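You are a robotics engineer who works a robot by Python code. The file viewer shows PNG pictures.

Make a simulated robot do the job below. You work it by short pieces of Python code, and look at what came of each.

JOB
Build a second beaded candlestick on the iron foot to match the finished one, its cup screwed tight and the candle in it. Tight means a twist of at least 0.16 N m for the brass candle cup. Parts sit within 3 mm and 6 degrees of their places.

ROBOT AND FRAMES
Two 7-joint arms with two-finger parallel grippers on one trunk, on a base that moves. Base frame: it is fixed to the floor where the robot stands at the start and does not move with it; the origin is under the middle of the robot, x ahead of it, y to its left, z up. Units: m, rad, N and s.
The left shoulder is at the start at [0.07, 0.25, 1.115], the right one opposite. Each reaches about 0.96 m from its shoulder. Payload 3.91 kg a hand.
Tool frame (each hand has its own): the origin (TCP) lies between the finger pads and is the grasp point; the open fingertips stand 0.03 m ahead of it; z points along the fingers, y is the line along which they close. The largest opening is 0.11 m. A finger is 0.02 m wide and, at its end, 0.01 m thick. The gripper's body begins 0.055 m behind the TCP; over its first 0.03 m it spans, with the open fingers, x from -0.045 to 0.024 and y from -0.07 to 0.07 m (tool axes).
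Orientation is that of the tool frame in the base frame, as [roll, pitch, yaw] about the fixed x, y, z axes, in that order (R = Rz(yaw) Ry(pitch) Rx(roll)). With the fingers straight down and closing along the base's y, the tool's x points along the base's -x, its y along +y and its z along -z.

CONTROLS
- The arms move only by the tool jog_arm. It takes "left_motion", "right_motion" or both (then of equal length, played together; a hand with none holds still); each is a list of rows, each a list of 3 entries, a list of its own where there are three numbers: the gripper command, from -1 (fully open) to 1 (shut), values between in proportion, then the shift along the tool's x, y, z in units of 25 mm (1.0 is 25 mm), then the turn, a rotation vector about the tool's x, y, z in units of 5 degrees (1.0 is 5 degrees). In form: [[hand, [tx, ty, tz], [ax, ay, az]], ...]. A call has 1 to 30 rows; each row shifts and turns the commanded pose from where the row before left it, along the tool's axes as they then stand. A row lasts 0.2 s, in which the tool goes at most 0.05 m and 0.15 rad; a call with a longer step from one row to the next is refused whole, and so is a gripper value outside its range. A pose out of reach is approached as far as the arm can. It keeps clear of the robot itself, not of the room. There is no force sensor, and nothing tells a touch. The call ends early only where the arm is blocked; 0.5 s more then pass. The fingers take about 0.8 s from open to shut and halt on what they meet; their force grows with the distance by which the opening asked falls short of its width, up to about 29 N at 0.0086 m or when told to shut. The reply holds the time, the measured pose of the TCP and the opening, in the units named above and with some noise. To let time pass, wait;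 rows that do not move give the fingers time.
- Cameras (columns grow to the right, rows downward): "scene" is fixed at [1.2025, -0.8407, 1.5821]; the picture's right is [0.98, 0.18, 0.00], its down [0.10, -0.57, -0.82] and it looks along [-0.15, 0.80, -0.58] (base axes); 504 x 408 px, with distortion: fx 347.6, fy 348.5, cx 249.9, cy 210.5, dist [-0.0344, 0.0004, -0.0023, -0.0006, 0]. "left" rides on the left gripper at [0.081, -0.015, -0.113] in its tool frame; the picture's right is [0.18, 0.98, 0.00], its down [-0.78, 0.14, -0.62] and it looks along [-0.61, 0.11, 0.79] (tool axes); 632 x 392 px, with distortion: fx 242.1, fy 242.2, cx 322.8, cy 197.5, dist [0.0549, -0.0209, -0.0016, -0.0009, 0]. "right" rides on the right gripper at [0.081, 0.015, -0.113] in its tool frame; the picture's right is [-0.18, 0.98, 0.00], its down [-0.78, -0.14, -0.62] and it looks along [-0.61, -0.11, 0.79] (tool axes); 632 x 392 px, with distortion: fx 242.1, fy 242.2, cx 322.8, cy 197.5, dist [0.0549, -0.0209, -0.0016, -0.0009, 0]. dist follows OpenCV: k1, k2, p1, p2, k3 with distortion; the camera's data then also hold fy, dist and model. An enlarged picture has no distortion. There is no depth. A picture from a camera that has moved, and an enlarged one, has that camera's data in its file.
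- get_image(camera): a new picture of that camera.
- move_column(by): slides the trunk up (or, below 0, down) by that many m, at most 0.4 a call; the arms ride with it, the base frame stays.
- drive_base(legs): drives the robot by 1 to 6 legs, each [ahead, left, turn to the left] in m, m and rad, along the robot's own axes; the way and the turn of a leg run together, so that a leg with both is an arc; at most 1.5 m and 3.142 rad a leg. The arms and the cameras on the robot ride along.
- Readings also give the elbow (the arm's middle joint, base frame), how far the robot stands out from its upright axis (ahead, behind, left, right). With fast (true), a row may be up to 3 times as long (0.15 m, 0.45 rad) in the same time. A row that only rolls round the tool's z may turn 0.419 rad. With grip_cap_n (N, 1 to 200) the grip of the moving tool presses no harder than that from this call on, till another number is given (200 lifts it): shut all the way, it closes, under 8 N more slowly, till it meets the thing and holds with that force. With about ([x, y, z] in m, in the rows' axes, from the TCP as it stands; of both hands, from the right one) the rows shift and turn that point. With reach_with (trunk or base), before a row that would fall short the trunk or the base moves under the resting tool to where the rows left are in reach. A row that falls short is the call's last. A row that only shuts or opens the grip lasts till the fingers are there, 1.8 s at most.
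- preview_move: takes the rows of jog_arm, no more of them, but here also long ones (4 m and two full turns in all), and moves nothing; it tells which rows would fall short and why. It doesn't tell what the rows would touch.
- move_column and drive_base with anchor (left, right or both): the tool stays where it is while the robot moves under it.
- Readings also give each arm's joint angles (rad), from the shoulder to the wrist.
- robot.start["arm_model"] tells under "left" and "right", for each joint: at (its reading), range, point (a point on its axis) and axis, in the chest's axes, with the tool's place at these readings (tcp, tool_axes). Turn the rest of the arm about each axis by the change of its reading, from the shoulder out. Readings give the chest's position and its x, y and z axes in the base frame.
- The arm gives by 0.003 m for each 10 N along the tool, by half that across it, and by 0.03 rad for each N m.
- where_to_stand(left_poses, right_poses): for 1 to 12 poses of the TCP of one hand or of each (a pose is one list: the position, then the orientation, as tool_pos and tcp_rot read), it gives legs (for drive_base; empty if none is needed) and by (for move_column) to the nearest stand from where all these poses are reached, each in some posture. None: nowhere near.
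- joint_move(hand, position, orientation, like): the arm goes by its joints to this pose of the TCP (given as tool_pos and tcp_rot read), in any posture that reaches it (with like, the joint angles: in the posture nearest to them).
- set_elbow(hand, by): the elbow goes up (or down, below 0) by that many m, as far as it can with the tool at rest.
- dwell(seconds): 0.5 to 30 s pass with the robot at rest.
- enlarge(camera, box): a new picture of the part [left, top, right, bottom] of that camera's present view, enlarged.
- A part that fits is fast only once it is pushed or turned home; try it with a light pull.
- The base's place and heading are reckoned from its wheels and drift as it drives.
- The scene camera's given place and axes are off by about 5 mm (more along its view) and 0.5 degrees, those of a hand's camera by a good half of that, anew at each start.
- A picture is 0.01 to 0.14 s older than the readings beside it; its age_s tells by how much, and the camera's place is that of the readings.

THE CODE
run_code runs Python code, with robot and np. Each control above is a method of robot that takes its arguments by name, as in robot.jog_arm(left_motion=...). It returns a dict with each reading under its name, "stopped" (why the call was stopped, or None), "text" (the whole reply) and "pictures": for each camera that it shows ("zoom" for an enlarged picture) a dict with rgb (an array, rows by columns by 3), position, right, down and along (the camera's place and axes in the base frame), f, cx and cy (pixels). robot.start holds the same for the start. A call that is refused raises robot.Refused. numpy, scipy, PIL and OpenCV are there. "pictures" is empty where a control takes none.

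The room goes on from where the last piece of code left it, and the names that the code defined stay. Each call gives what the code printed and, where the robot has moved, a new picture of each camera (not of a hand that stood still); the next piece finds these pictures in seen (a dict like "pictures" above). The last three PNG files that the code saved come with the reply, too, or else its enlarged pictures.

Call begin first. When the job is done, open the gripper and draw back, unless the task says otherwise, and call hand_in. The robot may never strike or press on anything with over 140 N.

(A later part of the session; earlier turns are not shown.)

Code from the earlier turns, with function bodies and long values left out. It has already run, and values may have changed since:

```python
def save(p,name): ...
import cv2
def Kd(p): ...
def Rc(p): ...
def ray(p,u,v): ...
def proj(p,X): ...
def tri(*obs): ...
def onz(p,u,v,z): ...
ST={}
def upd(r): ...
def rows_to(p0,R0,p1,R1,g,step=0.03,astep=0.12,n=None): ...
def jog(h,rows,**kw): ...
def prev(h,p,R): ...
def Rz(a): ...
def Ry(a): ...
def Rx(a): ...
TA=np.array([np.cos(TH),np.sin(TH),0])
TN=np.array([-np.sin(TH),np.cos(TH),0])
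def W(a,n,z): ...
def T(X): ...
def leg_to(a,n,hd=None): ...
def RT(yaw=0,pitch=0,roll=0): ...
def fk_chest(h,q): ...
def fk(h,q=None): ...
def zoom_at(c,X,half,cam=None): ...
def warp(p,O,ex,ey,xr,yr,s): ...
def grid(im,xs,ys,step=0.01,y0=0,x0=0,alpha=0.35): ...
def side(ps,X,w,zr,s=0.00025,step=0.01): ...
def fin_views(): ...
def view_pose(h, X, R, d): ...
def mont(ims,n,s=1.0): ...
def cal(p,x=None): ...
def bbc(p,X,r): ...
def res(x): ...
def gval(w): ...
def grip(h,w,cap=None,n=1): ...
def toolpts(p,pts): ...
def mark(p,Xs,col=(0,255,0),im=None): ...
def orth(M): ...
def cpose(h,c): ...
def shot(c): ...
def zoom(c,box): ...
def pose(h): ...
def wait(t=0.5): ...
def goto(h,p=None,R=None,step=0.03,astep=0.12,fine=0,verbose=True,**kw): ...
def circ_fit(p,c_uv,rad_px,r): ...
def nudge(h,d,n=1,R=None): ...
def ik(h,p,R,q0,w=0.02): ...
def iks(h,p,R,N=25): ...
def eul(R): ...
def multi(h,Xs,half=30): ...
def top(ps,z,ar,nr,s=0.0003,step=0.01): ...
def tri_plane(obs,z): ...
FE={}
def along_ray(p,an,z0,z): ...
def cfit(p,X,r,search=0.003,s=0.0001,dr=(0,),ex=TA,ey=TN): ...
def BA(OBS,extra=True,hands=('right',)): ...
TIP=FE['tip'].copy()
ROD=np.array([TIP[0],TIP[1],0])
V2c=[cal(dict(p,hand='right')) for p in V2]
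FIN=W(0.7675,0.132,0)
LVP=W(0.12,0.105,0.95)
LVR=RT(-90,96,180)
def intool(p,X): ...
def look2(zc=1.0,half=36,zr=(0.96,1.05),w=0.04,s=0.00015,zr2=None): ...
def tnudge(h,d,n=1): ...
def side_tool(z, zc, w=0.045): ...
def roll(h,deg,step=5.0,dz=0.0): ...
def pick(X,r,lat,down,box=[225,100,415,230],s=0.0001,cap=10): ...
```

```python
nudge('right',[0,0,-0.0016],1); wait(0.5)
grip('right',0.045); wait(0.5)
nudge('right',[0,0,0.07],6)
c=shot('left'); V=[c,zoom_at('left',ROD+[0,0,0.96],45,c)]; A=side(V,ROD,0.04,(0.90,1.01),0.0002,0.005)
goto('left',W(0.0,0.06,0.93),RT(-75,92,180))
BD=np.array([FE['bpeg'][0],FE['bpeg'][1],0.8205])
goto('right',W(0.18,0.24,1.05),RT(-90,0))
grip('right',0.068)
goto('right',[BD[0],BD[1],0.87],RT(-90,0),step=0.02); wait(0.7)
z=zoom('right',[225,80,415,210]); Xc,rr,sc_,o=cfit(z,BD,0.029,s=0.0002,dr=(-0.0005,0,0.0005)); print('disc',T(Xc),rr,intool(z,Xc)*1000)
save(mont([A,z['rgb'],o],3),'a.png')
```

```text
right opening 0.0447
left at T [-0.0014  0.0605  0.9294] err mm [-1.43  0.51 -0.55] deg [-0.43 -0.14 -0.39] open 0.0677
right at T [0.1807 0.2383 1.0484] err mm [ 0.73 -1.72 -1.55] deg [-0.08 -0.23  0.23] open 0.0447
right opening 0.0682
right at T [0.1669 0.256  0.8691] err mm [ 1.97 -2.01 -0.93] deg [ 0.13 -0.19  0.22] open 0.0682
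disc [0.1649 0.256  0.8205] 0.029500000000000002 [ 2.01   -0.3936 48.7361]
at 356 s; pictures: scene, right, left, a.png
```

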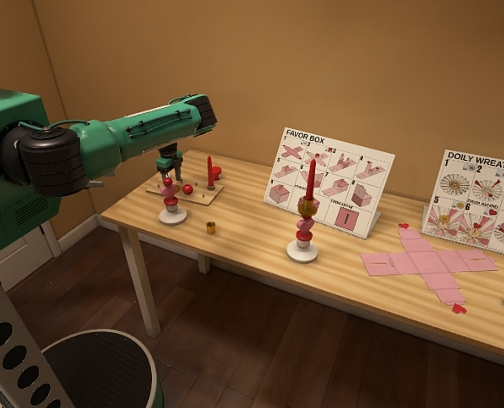

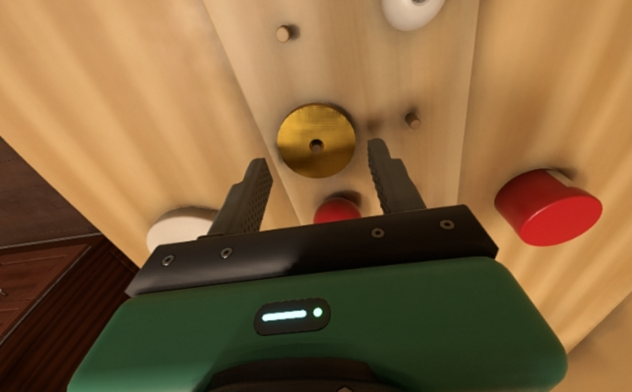

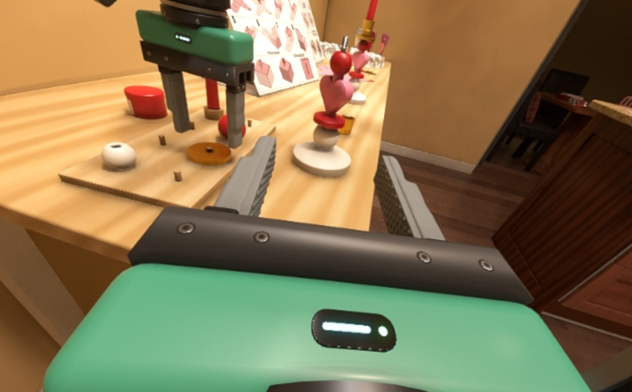

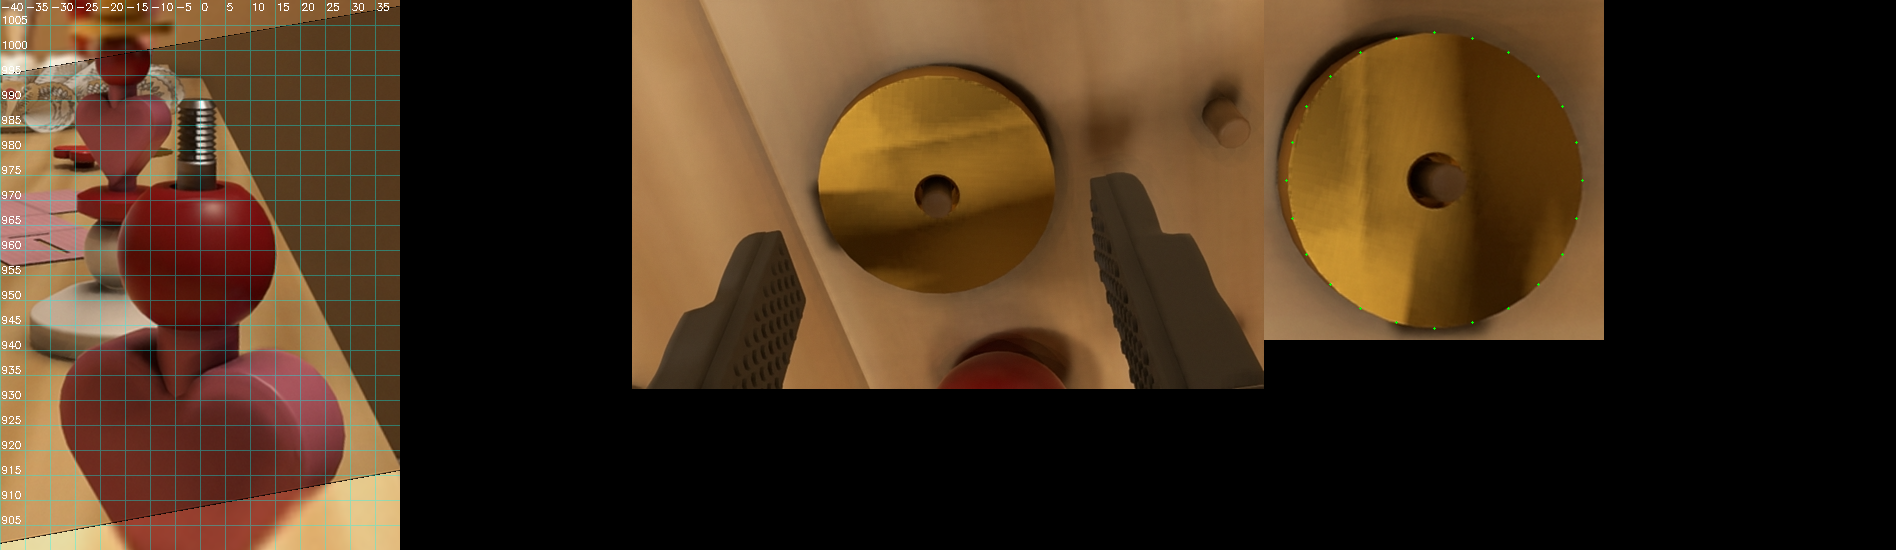

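```python
HT=pick(BD,0.0293,(0.002,-0.0004),0.0255,box=[225,80,415,210],s=0.0002,cap=15)
```

```text
feature [0.1649 0.2556 0.8205] [-1.4171 -0.9069 23.8619]
right opening 0.0554
0.0554
feature [0.1659 0.256  0.8205] [-1.8866 -0.2547 23.9595]
feature [0.1662 0.2552 0.8487] [-1.8866 -0.2547 23.9595]
at 364 s; pictures: scene, right, a.png
```

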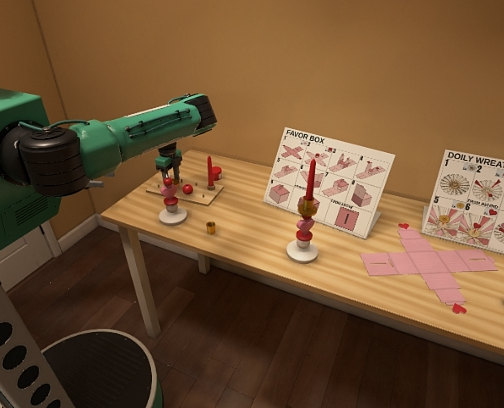

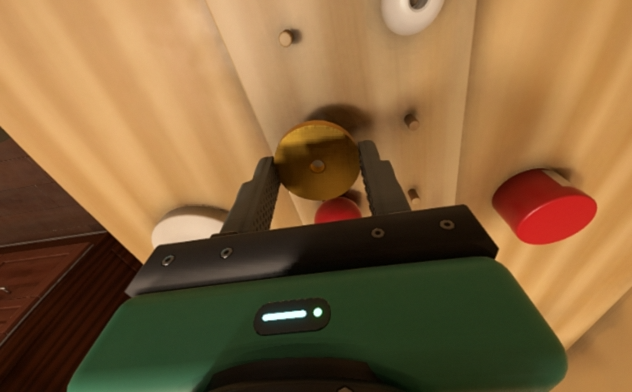

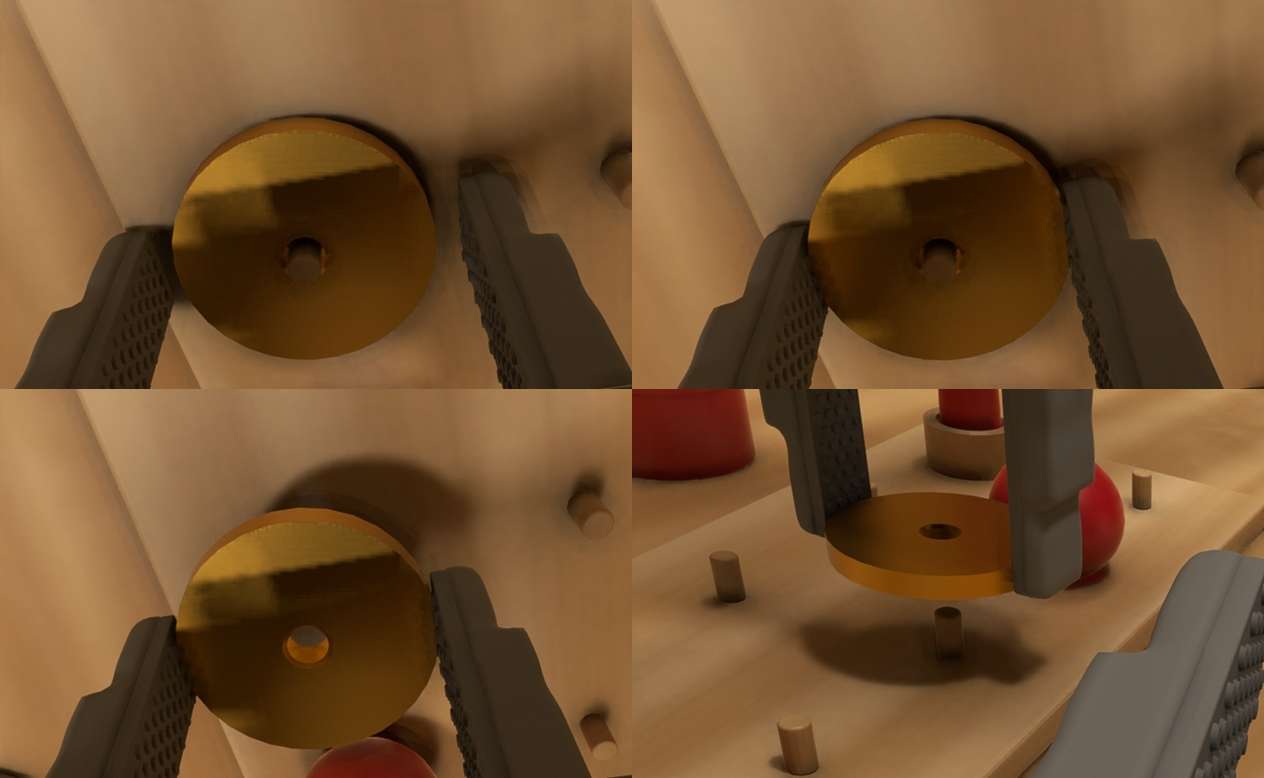

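```python
nudge('right',[0,0,0.19],10)
goto('right',ROD+[0,0,1.06],RT(0,0),step=0.02,astep=0.09)
goto('right',ROD+[0,0,1.028]-0.001*TN,RT(0,0),step=0.012)
goto('left',W(0.06,0.105,0.95),LVR); goto('left',LVP,LVR); wait(1)
zl,z=look2(0.995)
```

```text
right at T [0.2701 0.1109 1.0605] err mm [ 1.78 -0.15  0.47] deg [ 0.13 -0.    0.07] open 0.0554
right at T [0.2671 0.1097 1.0269] err mm [-1.3  -0.4  -1.15] deg [0.08 0.09 0.02] open 0.0554
left at T [0.06  0.105 0.95 ] err mm [0.03 0.02 0.04] deg [ 0.23 -0.1   0.21] open 0.0677
left at T [0.1197 0.1053 0.9488] err mm [-0.25  0.29 -1.2 ] deg [0.06 0.4  0.06] open 0.0677
tool T [0.2685 0.1101 1.0274] tip in tool [-0.9008  0.0771 38.3653]
at 375 s; pictures: scene, right, left, a.png
```

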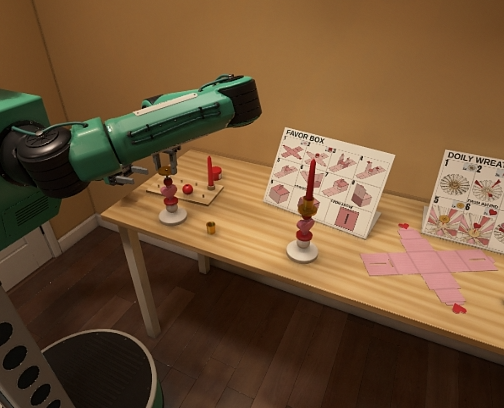

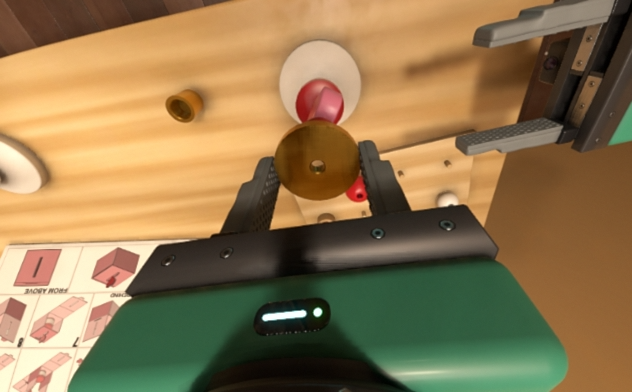

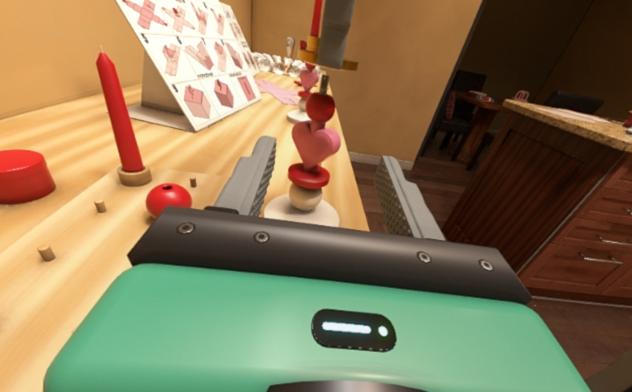

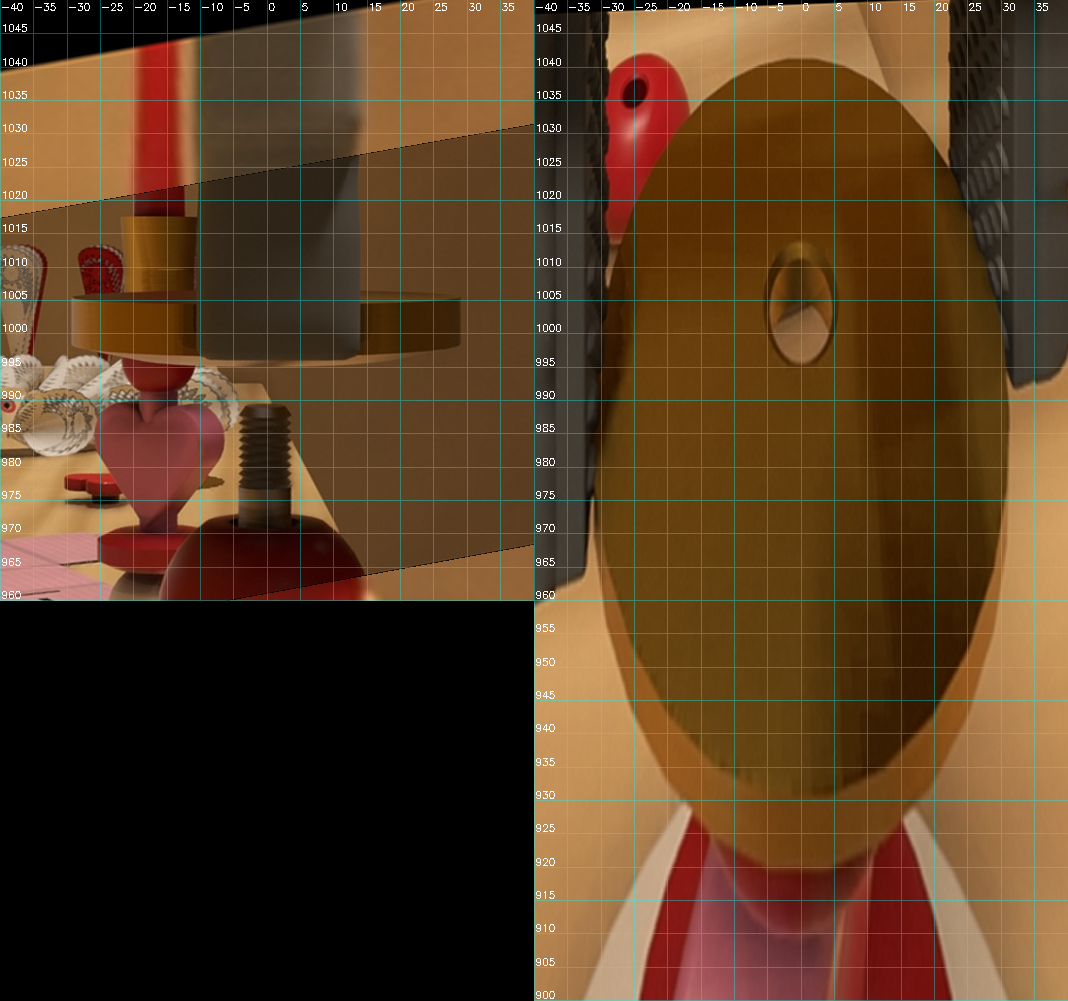

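```python
nudge('right',-0.0007*TA+0.0002*TN+[0,0,-0.003],1)
nudge('right',[0,0,-0.010],5); wait(0.6)
zl,z=look2(0.985,zr=(0.95,1.03))
```

```text
tool T [0.2666 0.1098 1.0148] tip in tool [-1.3013 -1.8679 25.8241]
at 378 s; pictures: scene, right, a.png
```

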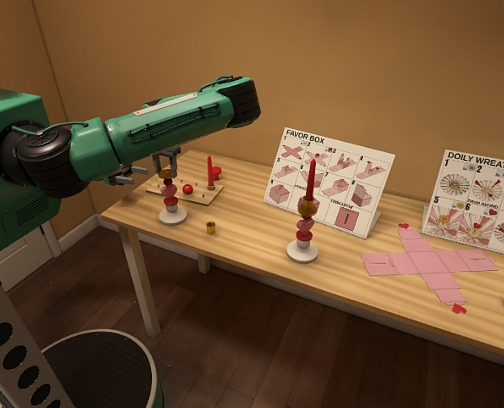

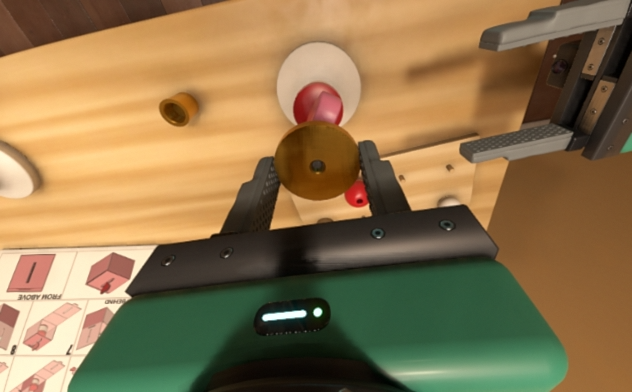

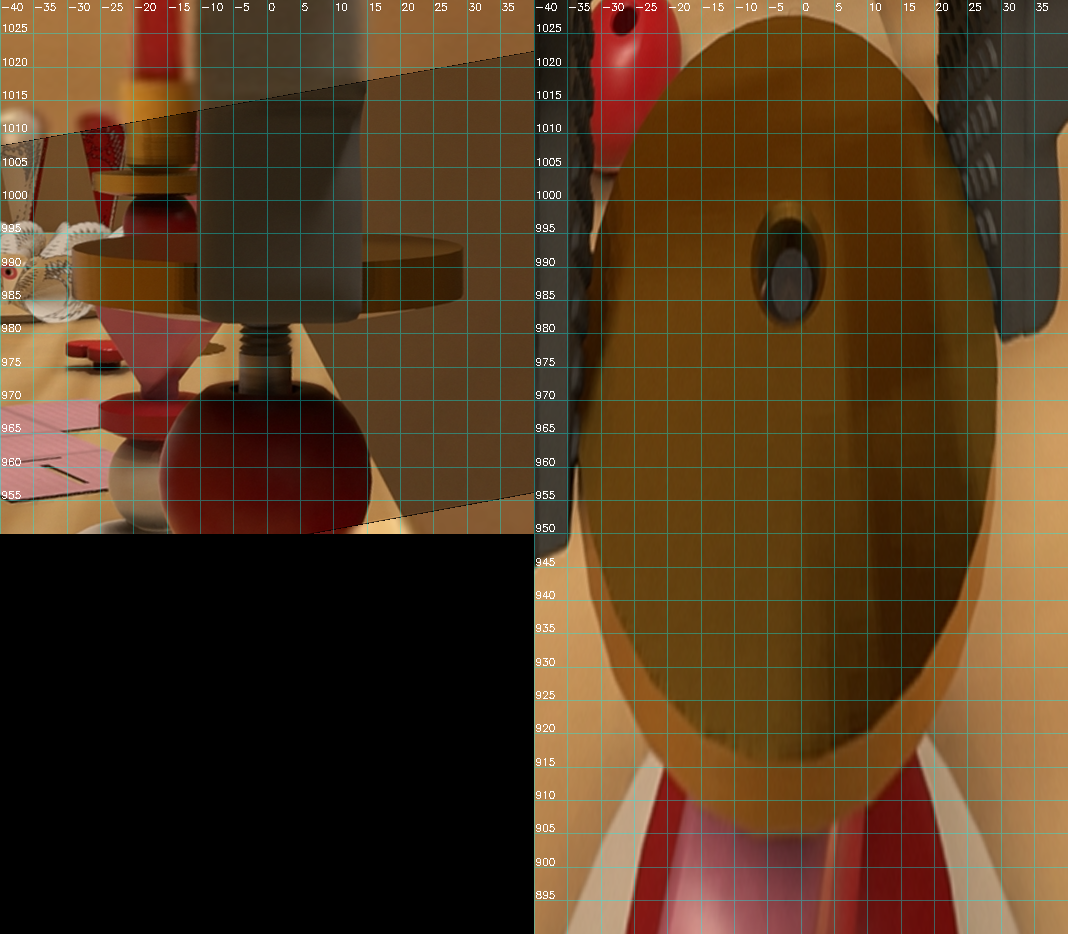

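```python
nudge('right',0.0003*TA+[0,0,-0.0098],4); wait(0.5)
grip('right',0.072); wait(0.5)
nudge('right',[0,0,0.06],6); wait(0.5)
c=shot('left'); V=[c,zoom_at('left',ROD+[0,0,0.86],45,c),zoom_at('left',ROD+[0,0,0.92],45,c),zoom_at('left',ROD+[0,0,0.98],36,c)]; A=side(V,ROD,0.06,(0.78,1.02))
save(np.hstack([A,side(V2c,FIN,0.06,(0.78,1.02))]),'a.png')
save(zoom_at('left',ROD+[0,0,0.985],33,c),'b.png')
z=zoom('right',[240,80,400,190]); Xc,rr,sc_,o=cfit(z,TIP,0.003); print(T(Xc),T(z['tp'])); save(z,'c.png')
```

```text
right opening 0.0717
[0.2672 0.1111 0.989 ] [0.2681 0.1107 1.0652]
at 383 s; pictures: scene, right, a.png, b.png, c.png
```

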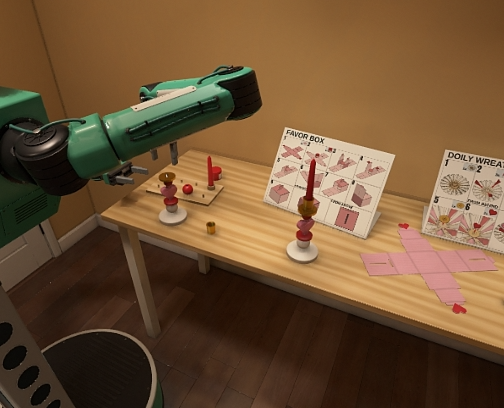

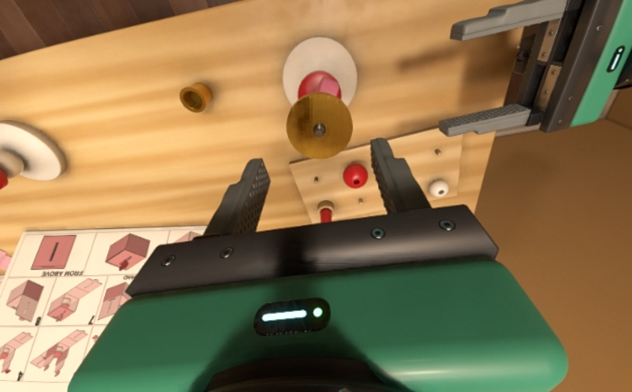

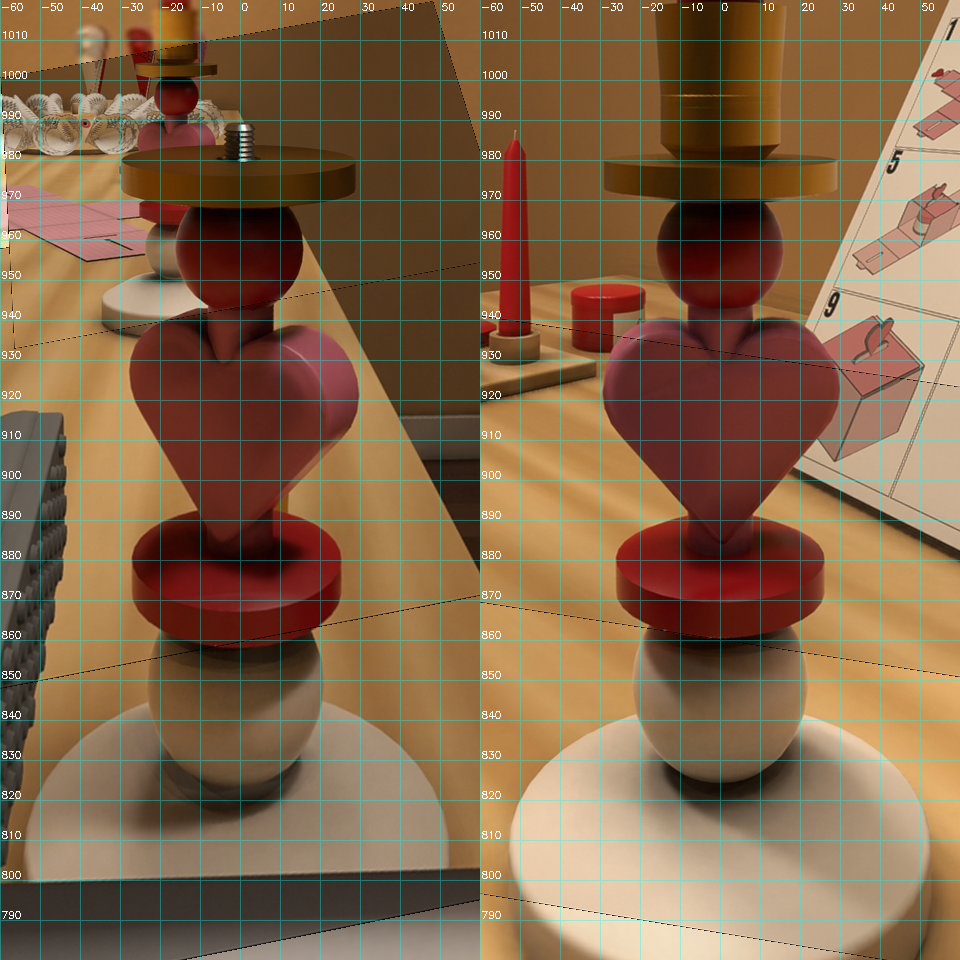

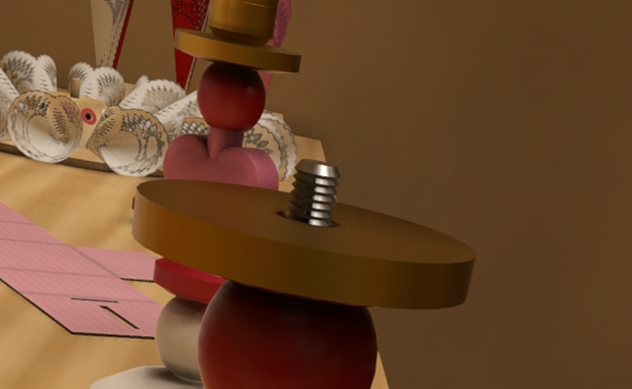

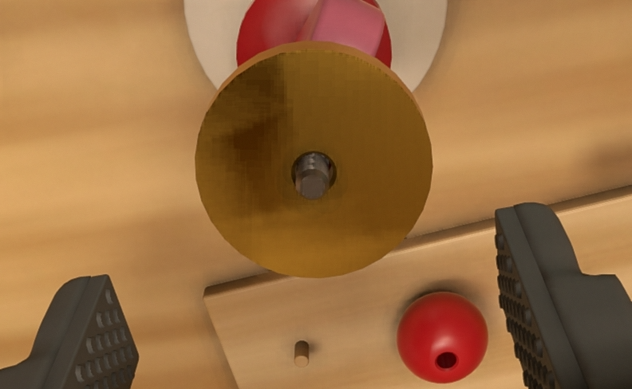

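```python
CUP2=W(0.4385,0.0998,0.839)
goto('right',[CUP2[0],CUP2[1],1.06],RT(0,0))
grip('right',0.05)
goto('right',[CUP2[0],CUP2[1],0.885],RT(0,0),step=0.02); wait(0.7)
za=zoom('right',[240,90,400,200]); Xa,rr,sc_,o1=cfit(za,CUP2,0.0165,s=0.00015,dr=(-0.0004,-0.0002,0,0.0002,0.0004)); print(T(Xa),rr,intool(za,Xa)*1000)
roll('right',180,15); wait(0.7)
zb=zoom('right',[240,90,400,200]); Xb,rr,sc_,o2=cfit(zb,CUP2,0.0165,s=0.00015,dr=(-0.0004,-0.0002,0,0.0002,0.0004)); print(T(Xb),rr,intool(zb,Xb)*1000)
X,e=tri((za,*proj(za,Xa)[0]),(zb,*proj(zb,Xb)[0])); print('tri',T(X),e)
roll('right',-180,15); wait(0.7)
zc=zoom('right',[240,90,400,200]); Xc,rr,sc_,o3=cfit(zc,X,0.0165,s=0.00015,dr=(-0.0004,-0.0002,0,0.0002,0.0004)); print(T(Xc),rr,intool(zc,Xc)*1000)
save(mont([o1,o2,o3],3),'a.png')
```

```text
right at T [0.439  0.1003 1.0574] err mm [ 0.51  0.5  -2.59] deg [-0.    0.15  0.06] open 0.0717
right opening 0.0505
right at T [0.4385 0.0994 0.8867] err mm [-0.04 -0.42  1.65] deg [ 0.22  0.06 -0.08] open 0.0505
[0.4398 0.0981 0.839 ] 0.0165 [ 1.5681 -1.7406 47.9453]
[0.4407 0.0992 0.839 ] 0.0167 [-1.9753  2.4955 48.2255]
tri [0.4403 0.0987 0.8378] [0.0003 0.0003]
[0.4387 0.099  0.8378] 0.0167 [ 0.3249 -2.1871 49.6249]
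at 396 s; pictures: scene, right, a.png
```

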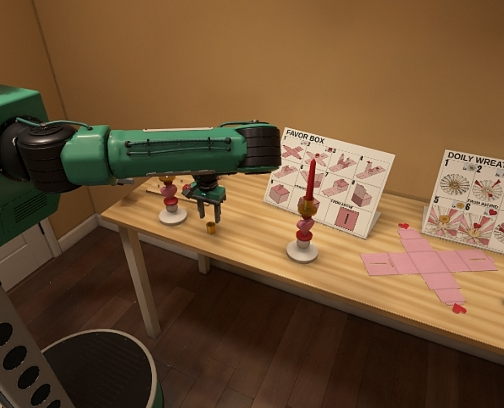

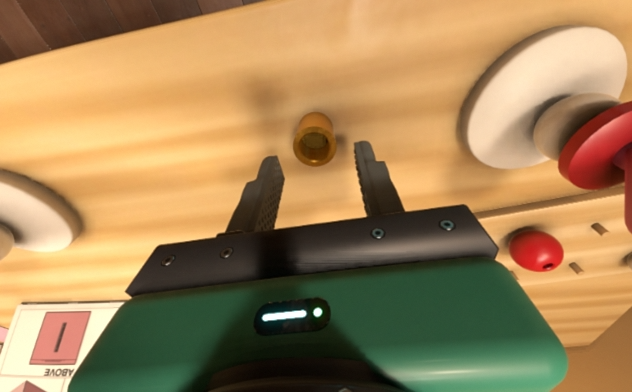

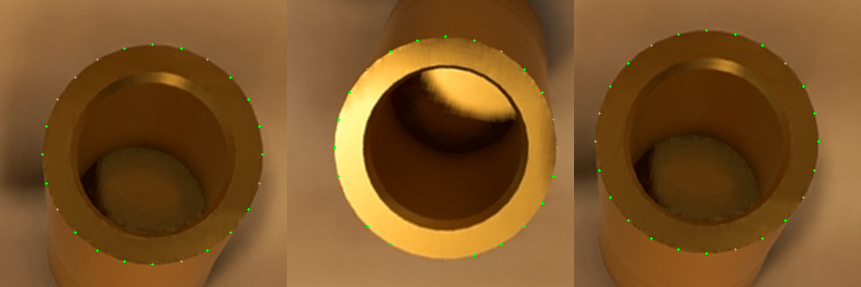

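```python
CUP2=X.copy()
HT=pick(CUP2,0.0166,(0.0015,-0.0021),0.0395,s=0.00015,cap=15)
```

```text
feature [0.4403 0.0993 0.8378] [-1.7342 -0.898   9.6985]
right opening 0.032
0.032
feature [0.4402 0.1011 0.8378] [-2.6392 -0.0259 10.5073]
feature [0.4419 0.1006 0.8649] [-2.6393 -0.1759 10.5072]
at 404 s; pictures: scene, right, a.png
```

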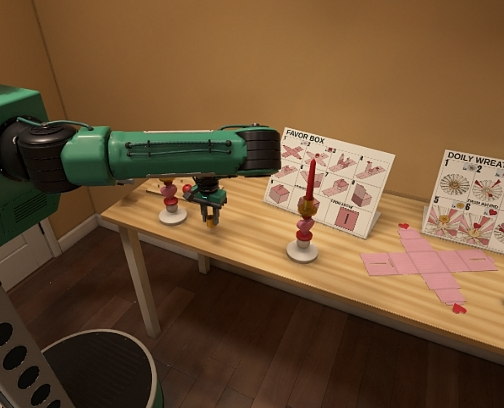

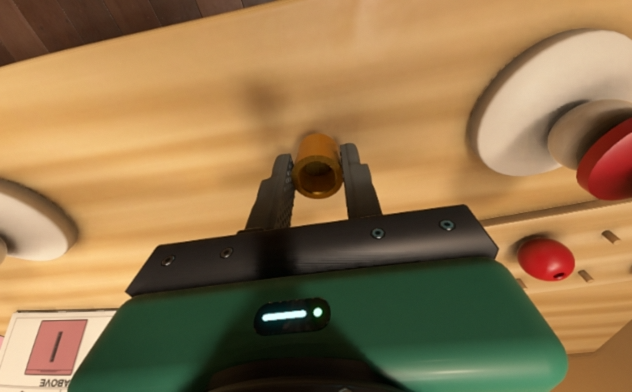

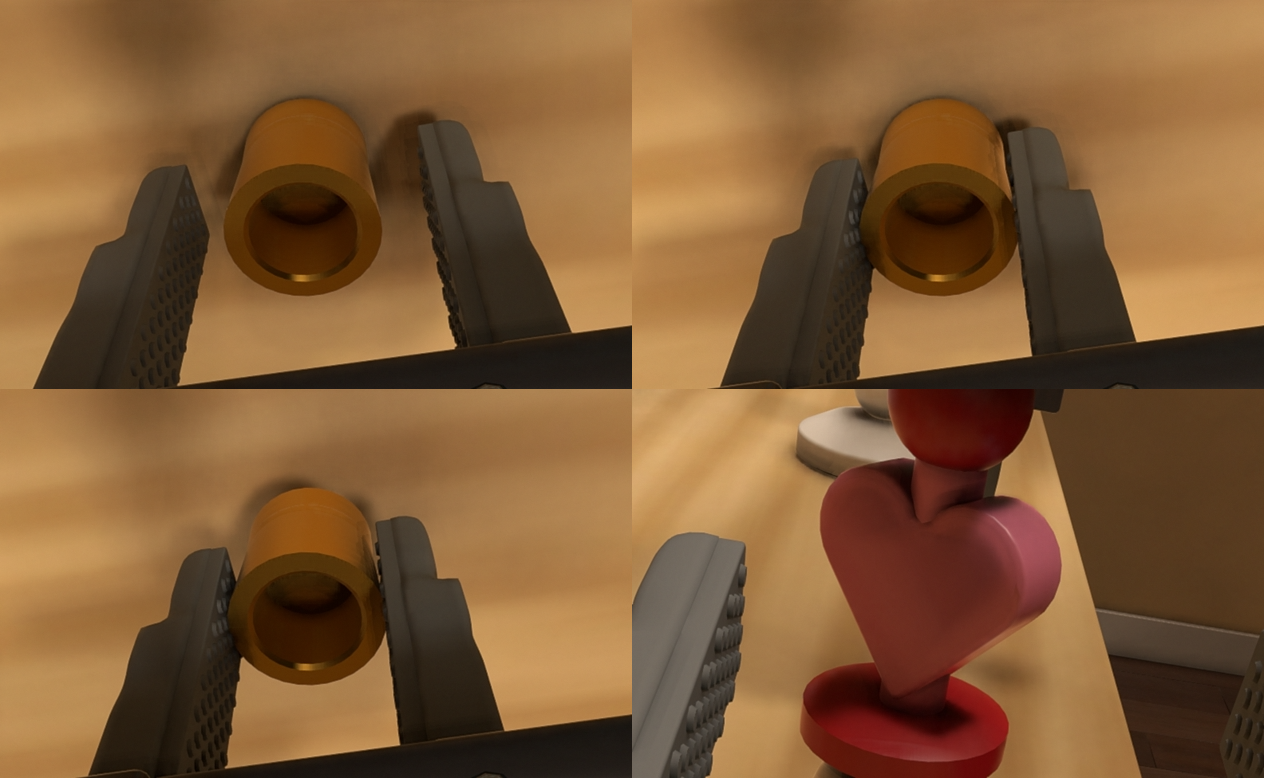

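```python
nudge('right',[0,0,0.195],10)
goto('right',ROD+[0,0,1.07],RT(0,0),step=0.02)
goto('right',ROD+[0,0,1.045]-0.0005*TA,RT(0,0),step=0.012); wait(1)
def lside(zc=1.015,half=38,zr=(0.965,1.05),w=0.035,s=0.00012):
    c=shot('left'); zl=zoom_at('left',ROD+[0,0,zc],half,c)
    return side([c,zl],ROD,w,zr,s,0.005)
a=lside()
roll('right',90,15); wait(0.8); b=lside()
roll('right',90,15); wait(0.8); c=lside()
save(np.hstack([a,b,c]),'a.png')
```

```text
right at T [0.269  0.1091 1.0687] err mm [ 0.64 -2.   -1.32] deg [ 0.09 -0.09  0.02] open 0.032
right at T [0.267  0.1123 1.0457] err mm [-0.83  1.21  0.67] deg [ 0.13 -0.01 -0.09] open 0.032
at 416 s; pictures: scene, right, a.png
```

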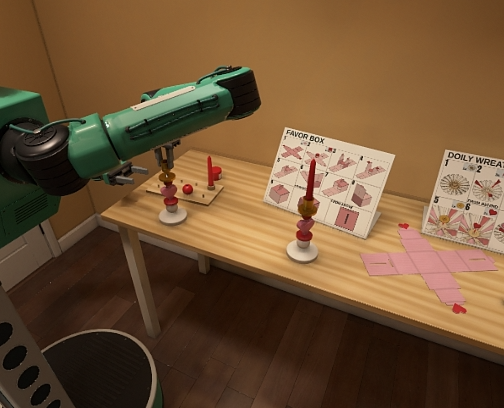

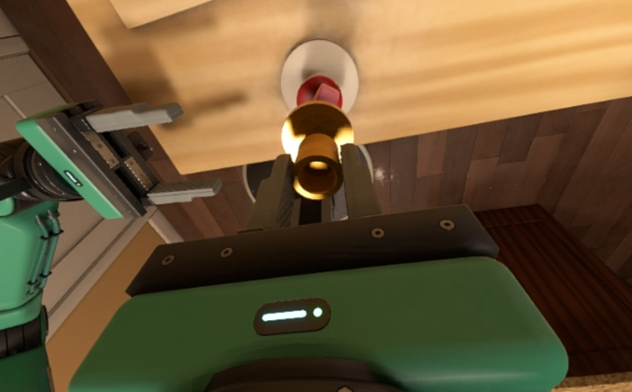

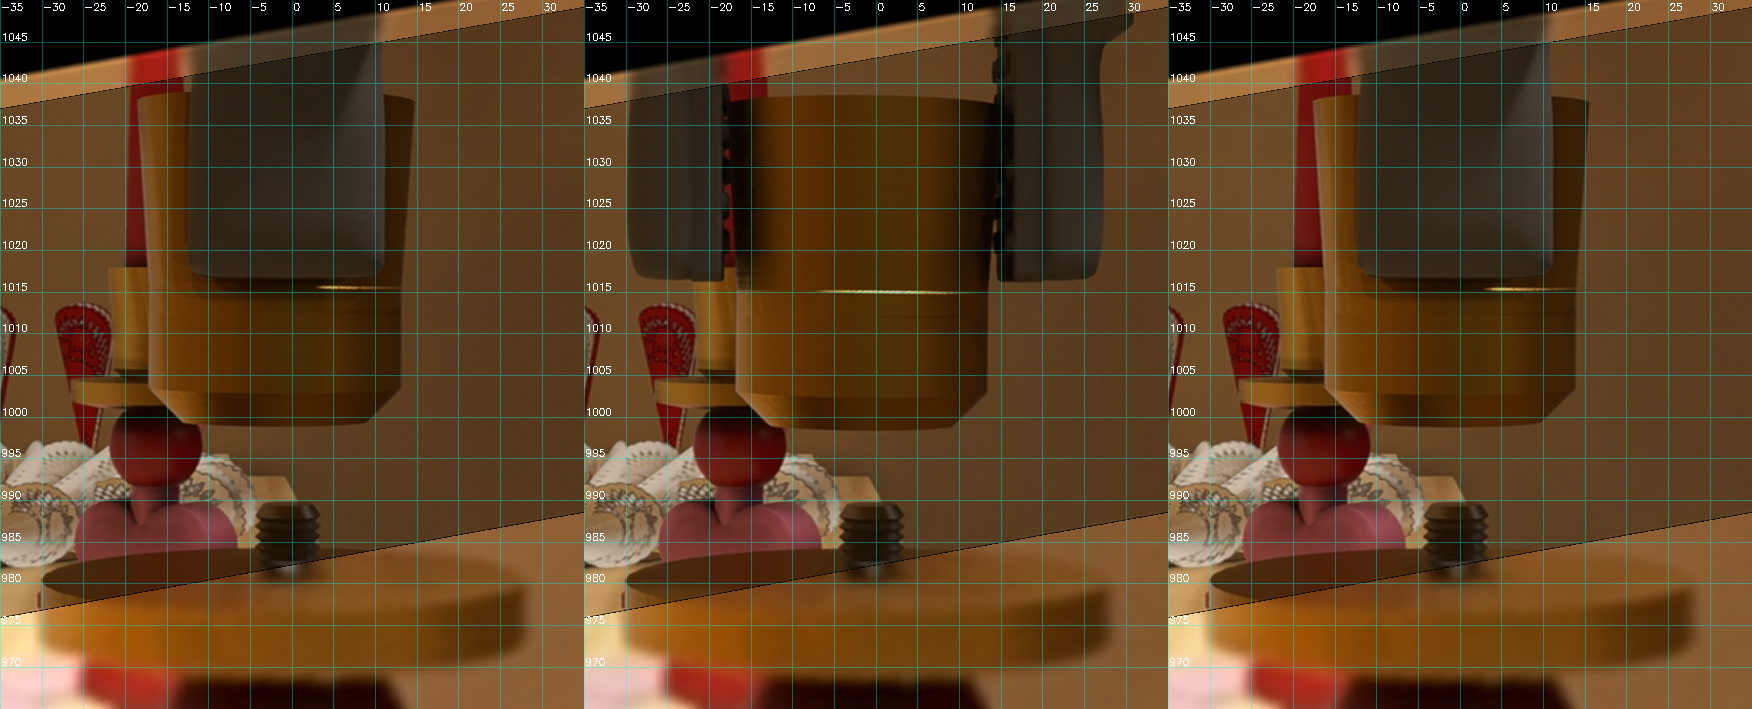

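```python
roll('right',-180,15)
nudge('right',-0.0013*TN+[0,0,-0.007],2); wait(1)
zl,z=look2(1.0,zr=(0.965,1.045),w=0.035,s=0.00013,zr2=(0.89,1.06))
```

```text
tool T [0.2681 0.111  1.0365] tip in tool [-0.2297 -0.3305 47.5093]
at 421 s; pictures: scene, right, a.png
```

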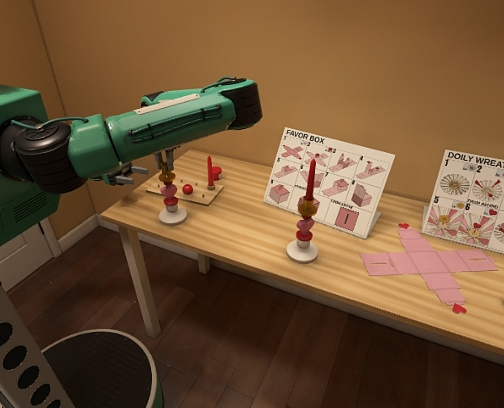

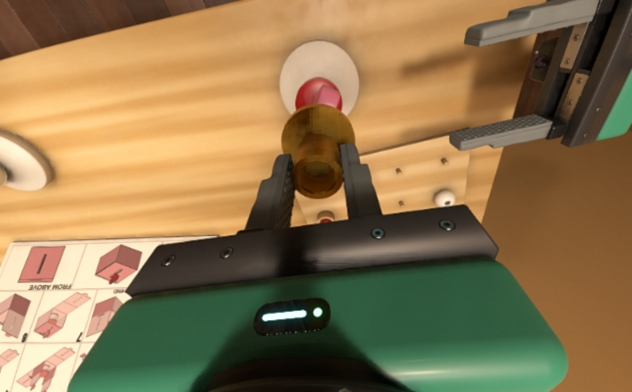

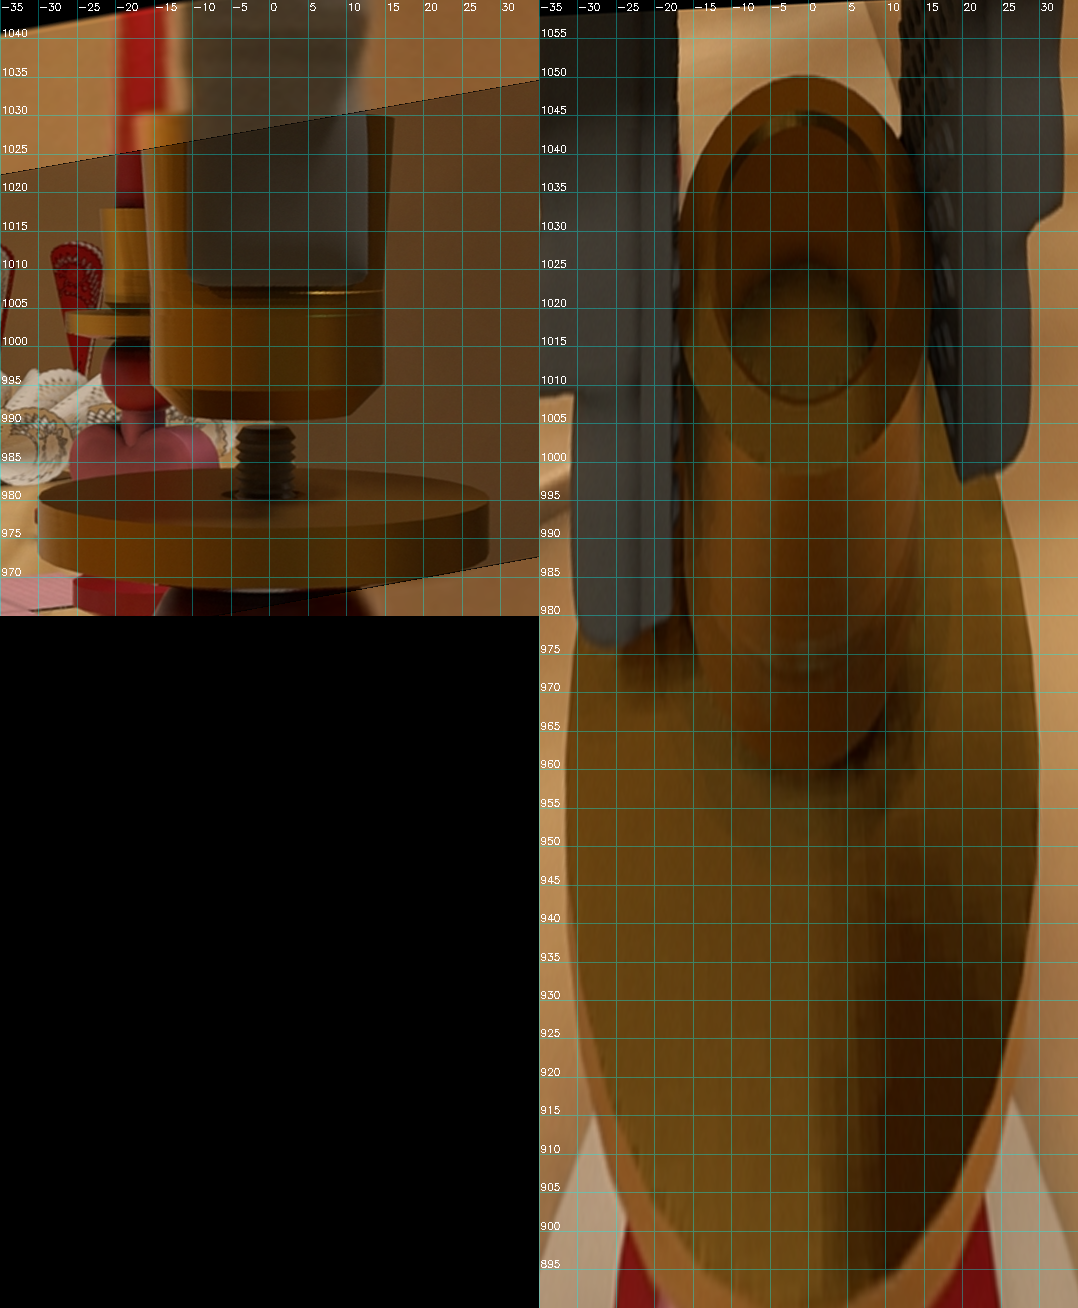

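```python
roll('right',-55,10); wait(0.5); print(ST['right_joint angles'])
def ls(txt=''):
    c=shot('left'); zl=zoom_at('left',ROD+[0,0,1.003],33,c)
    o=side([c,zl],ROD,0.022,(0.975,1.035),0.00012,0.005); cv2.putText(o,txt,(30,o.shape[0]-8),0,0.5,(255,255,255),1); return o
t=[ls('0')]
for k in range(3):
    tnudge('right',[0,0,0.0015]); wait(0.6); t.append(ls('%.1f'%(1.5*(k+1))))
save(np.hstack(t),'a.png')
```

```text
[1.717, 0.698, -1.866, 2.009, -1.553, 1.347, -2.808]
at 427 s; pictures: scene, right, a.png
```

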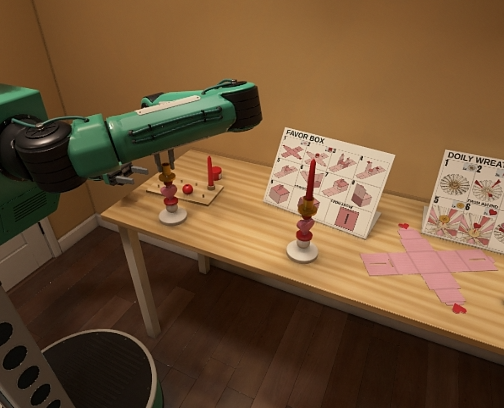

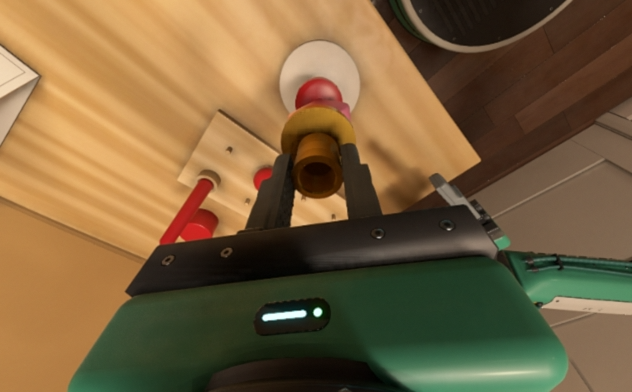

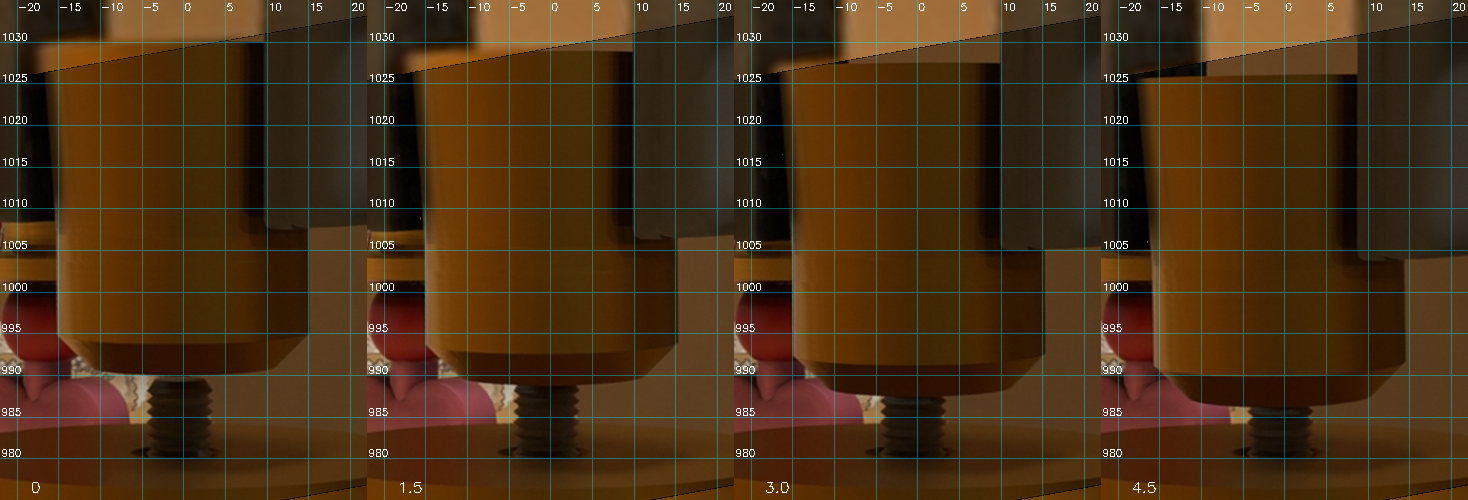

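```python
t=[t[-1]]
for k in range(2):
    tnudge('right',[0,0,0.001]); wait(0.6); t.append(ls('%.1f'%(5.5+k)))
save(np.hstack(t),'a.png'); save(zoom('right',[225,80,415,210]),'b.png')
```

```text
at 428 s; pictures: scene, a.png, b.png
```

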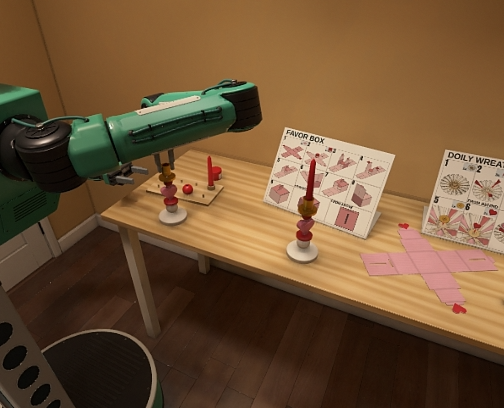

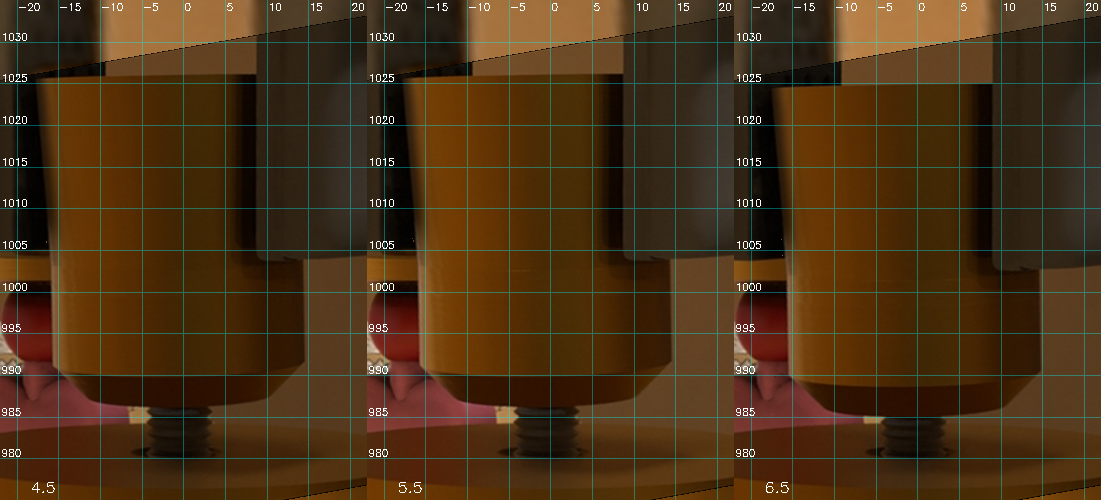

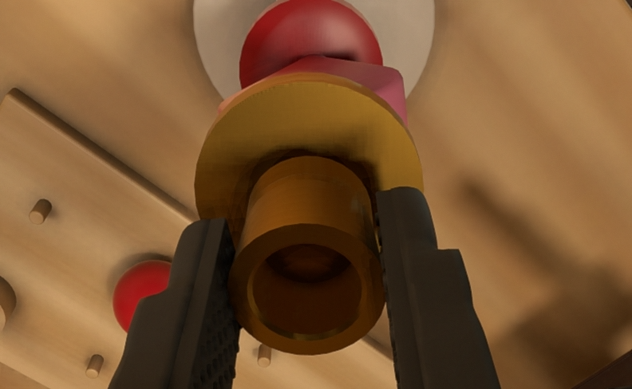

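```python
t=[t[-1]]
for k in range(2):
    tnudge('right',[0,0,0.001]); wait(0.8); t.append(ls('%.1f'%(7.5+k)))
save(np.hstack(t),'a.png'); save(zoom('right',[225,80,415,210]),'b.png')
```

```text
at 431 s; pictures: scene, a.png, b.png
```

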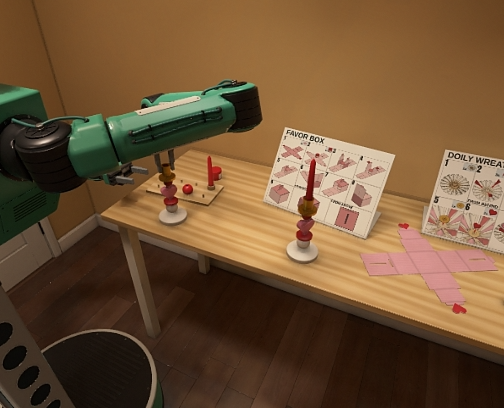

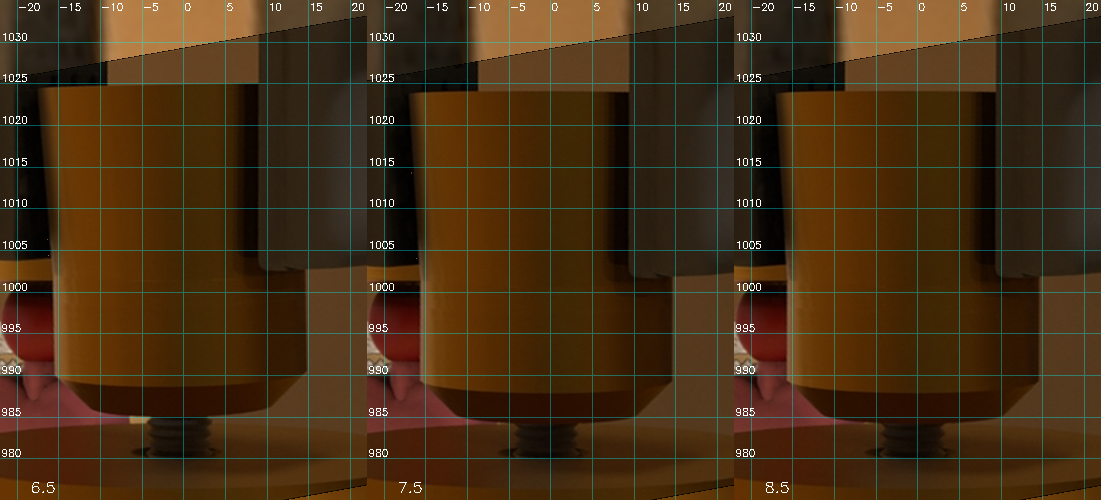

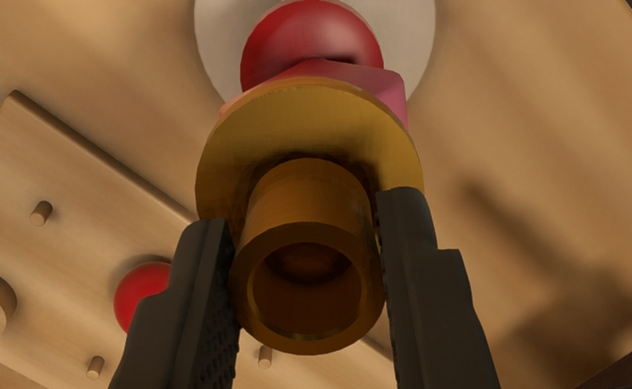

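```python
def wide():
    c=shot('left'); return side([c,zoom_at('left',ROD+[0,0,0.91],50,c)],ROD,0.04,(0.86,0.98),0.00024,0.01)
t=[ls('start'),wide()]
roll('right',145,10,dz=0.0003); wait(0.5); t.append(ls('145'))
roll('right',180,10,dz=0.0005); wait(0.5); t.append(ls('325')); t.append(wide())
print(ST['right_joint angles'],ST['right_opening'])
save(mont(t,5),'a.png')
```

```text
[1.733, 0.691, -1.908, 2.009, -1.56, 1.306, 2.868] 0.032
at 439 s; pictures: scene, right, a.png
```

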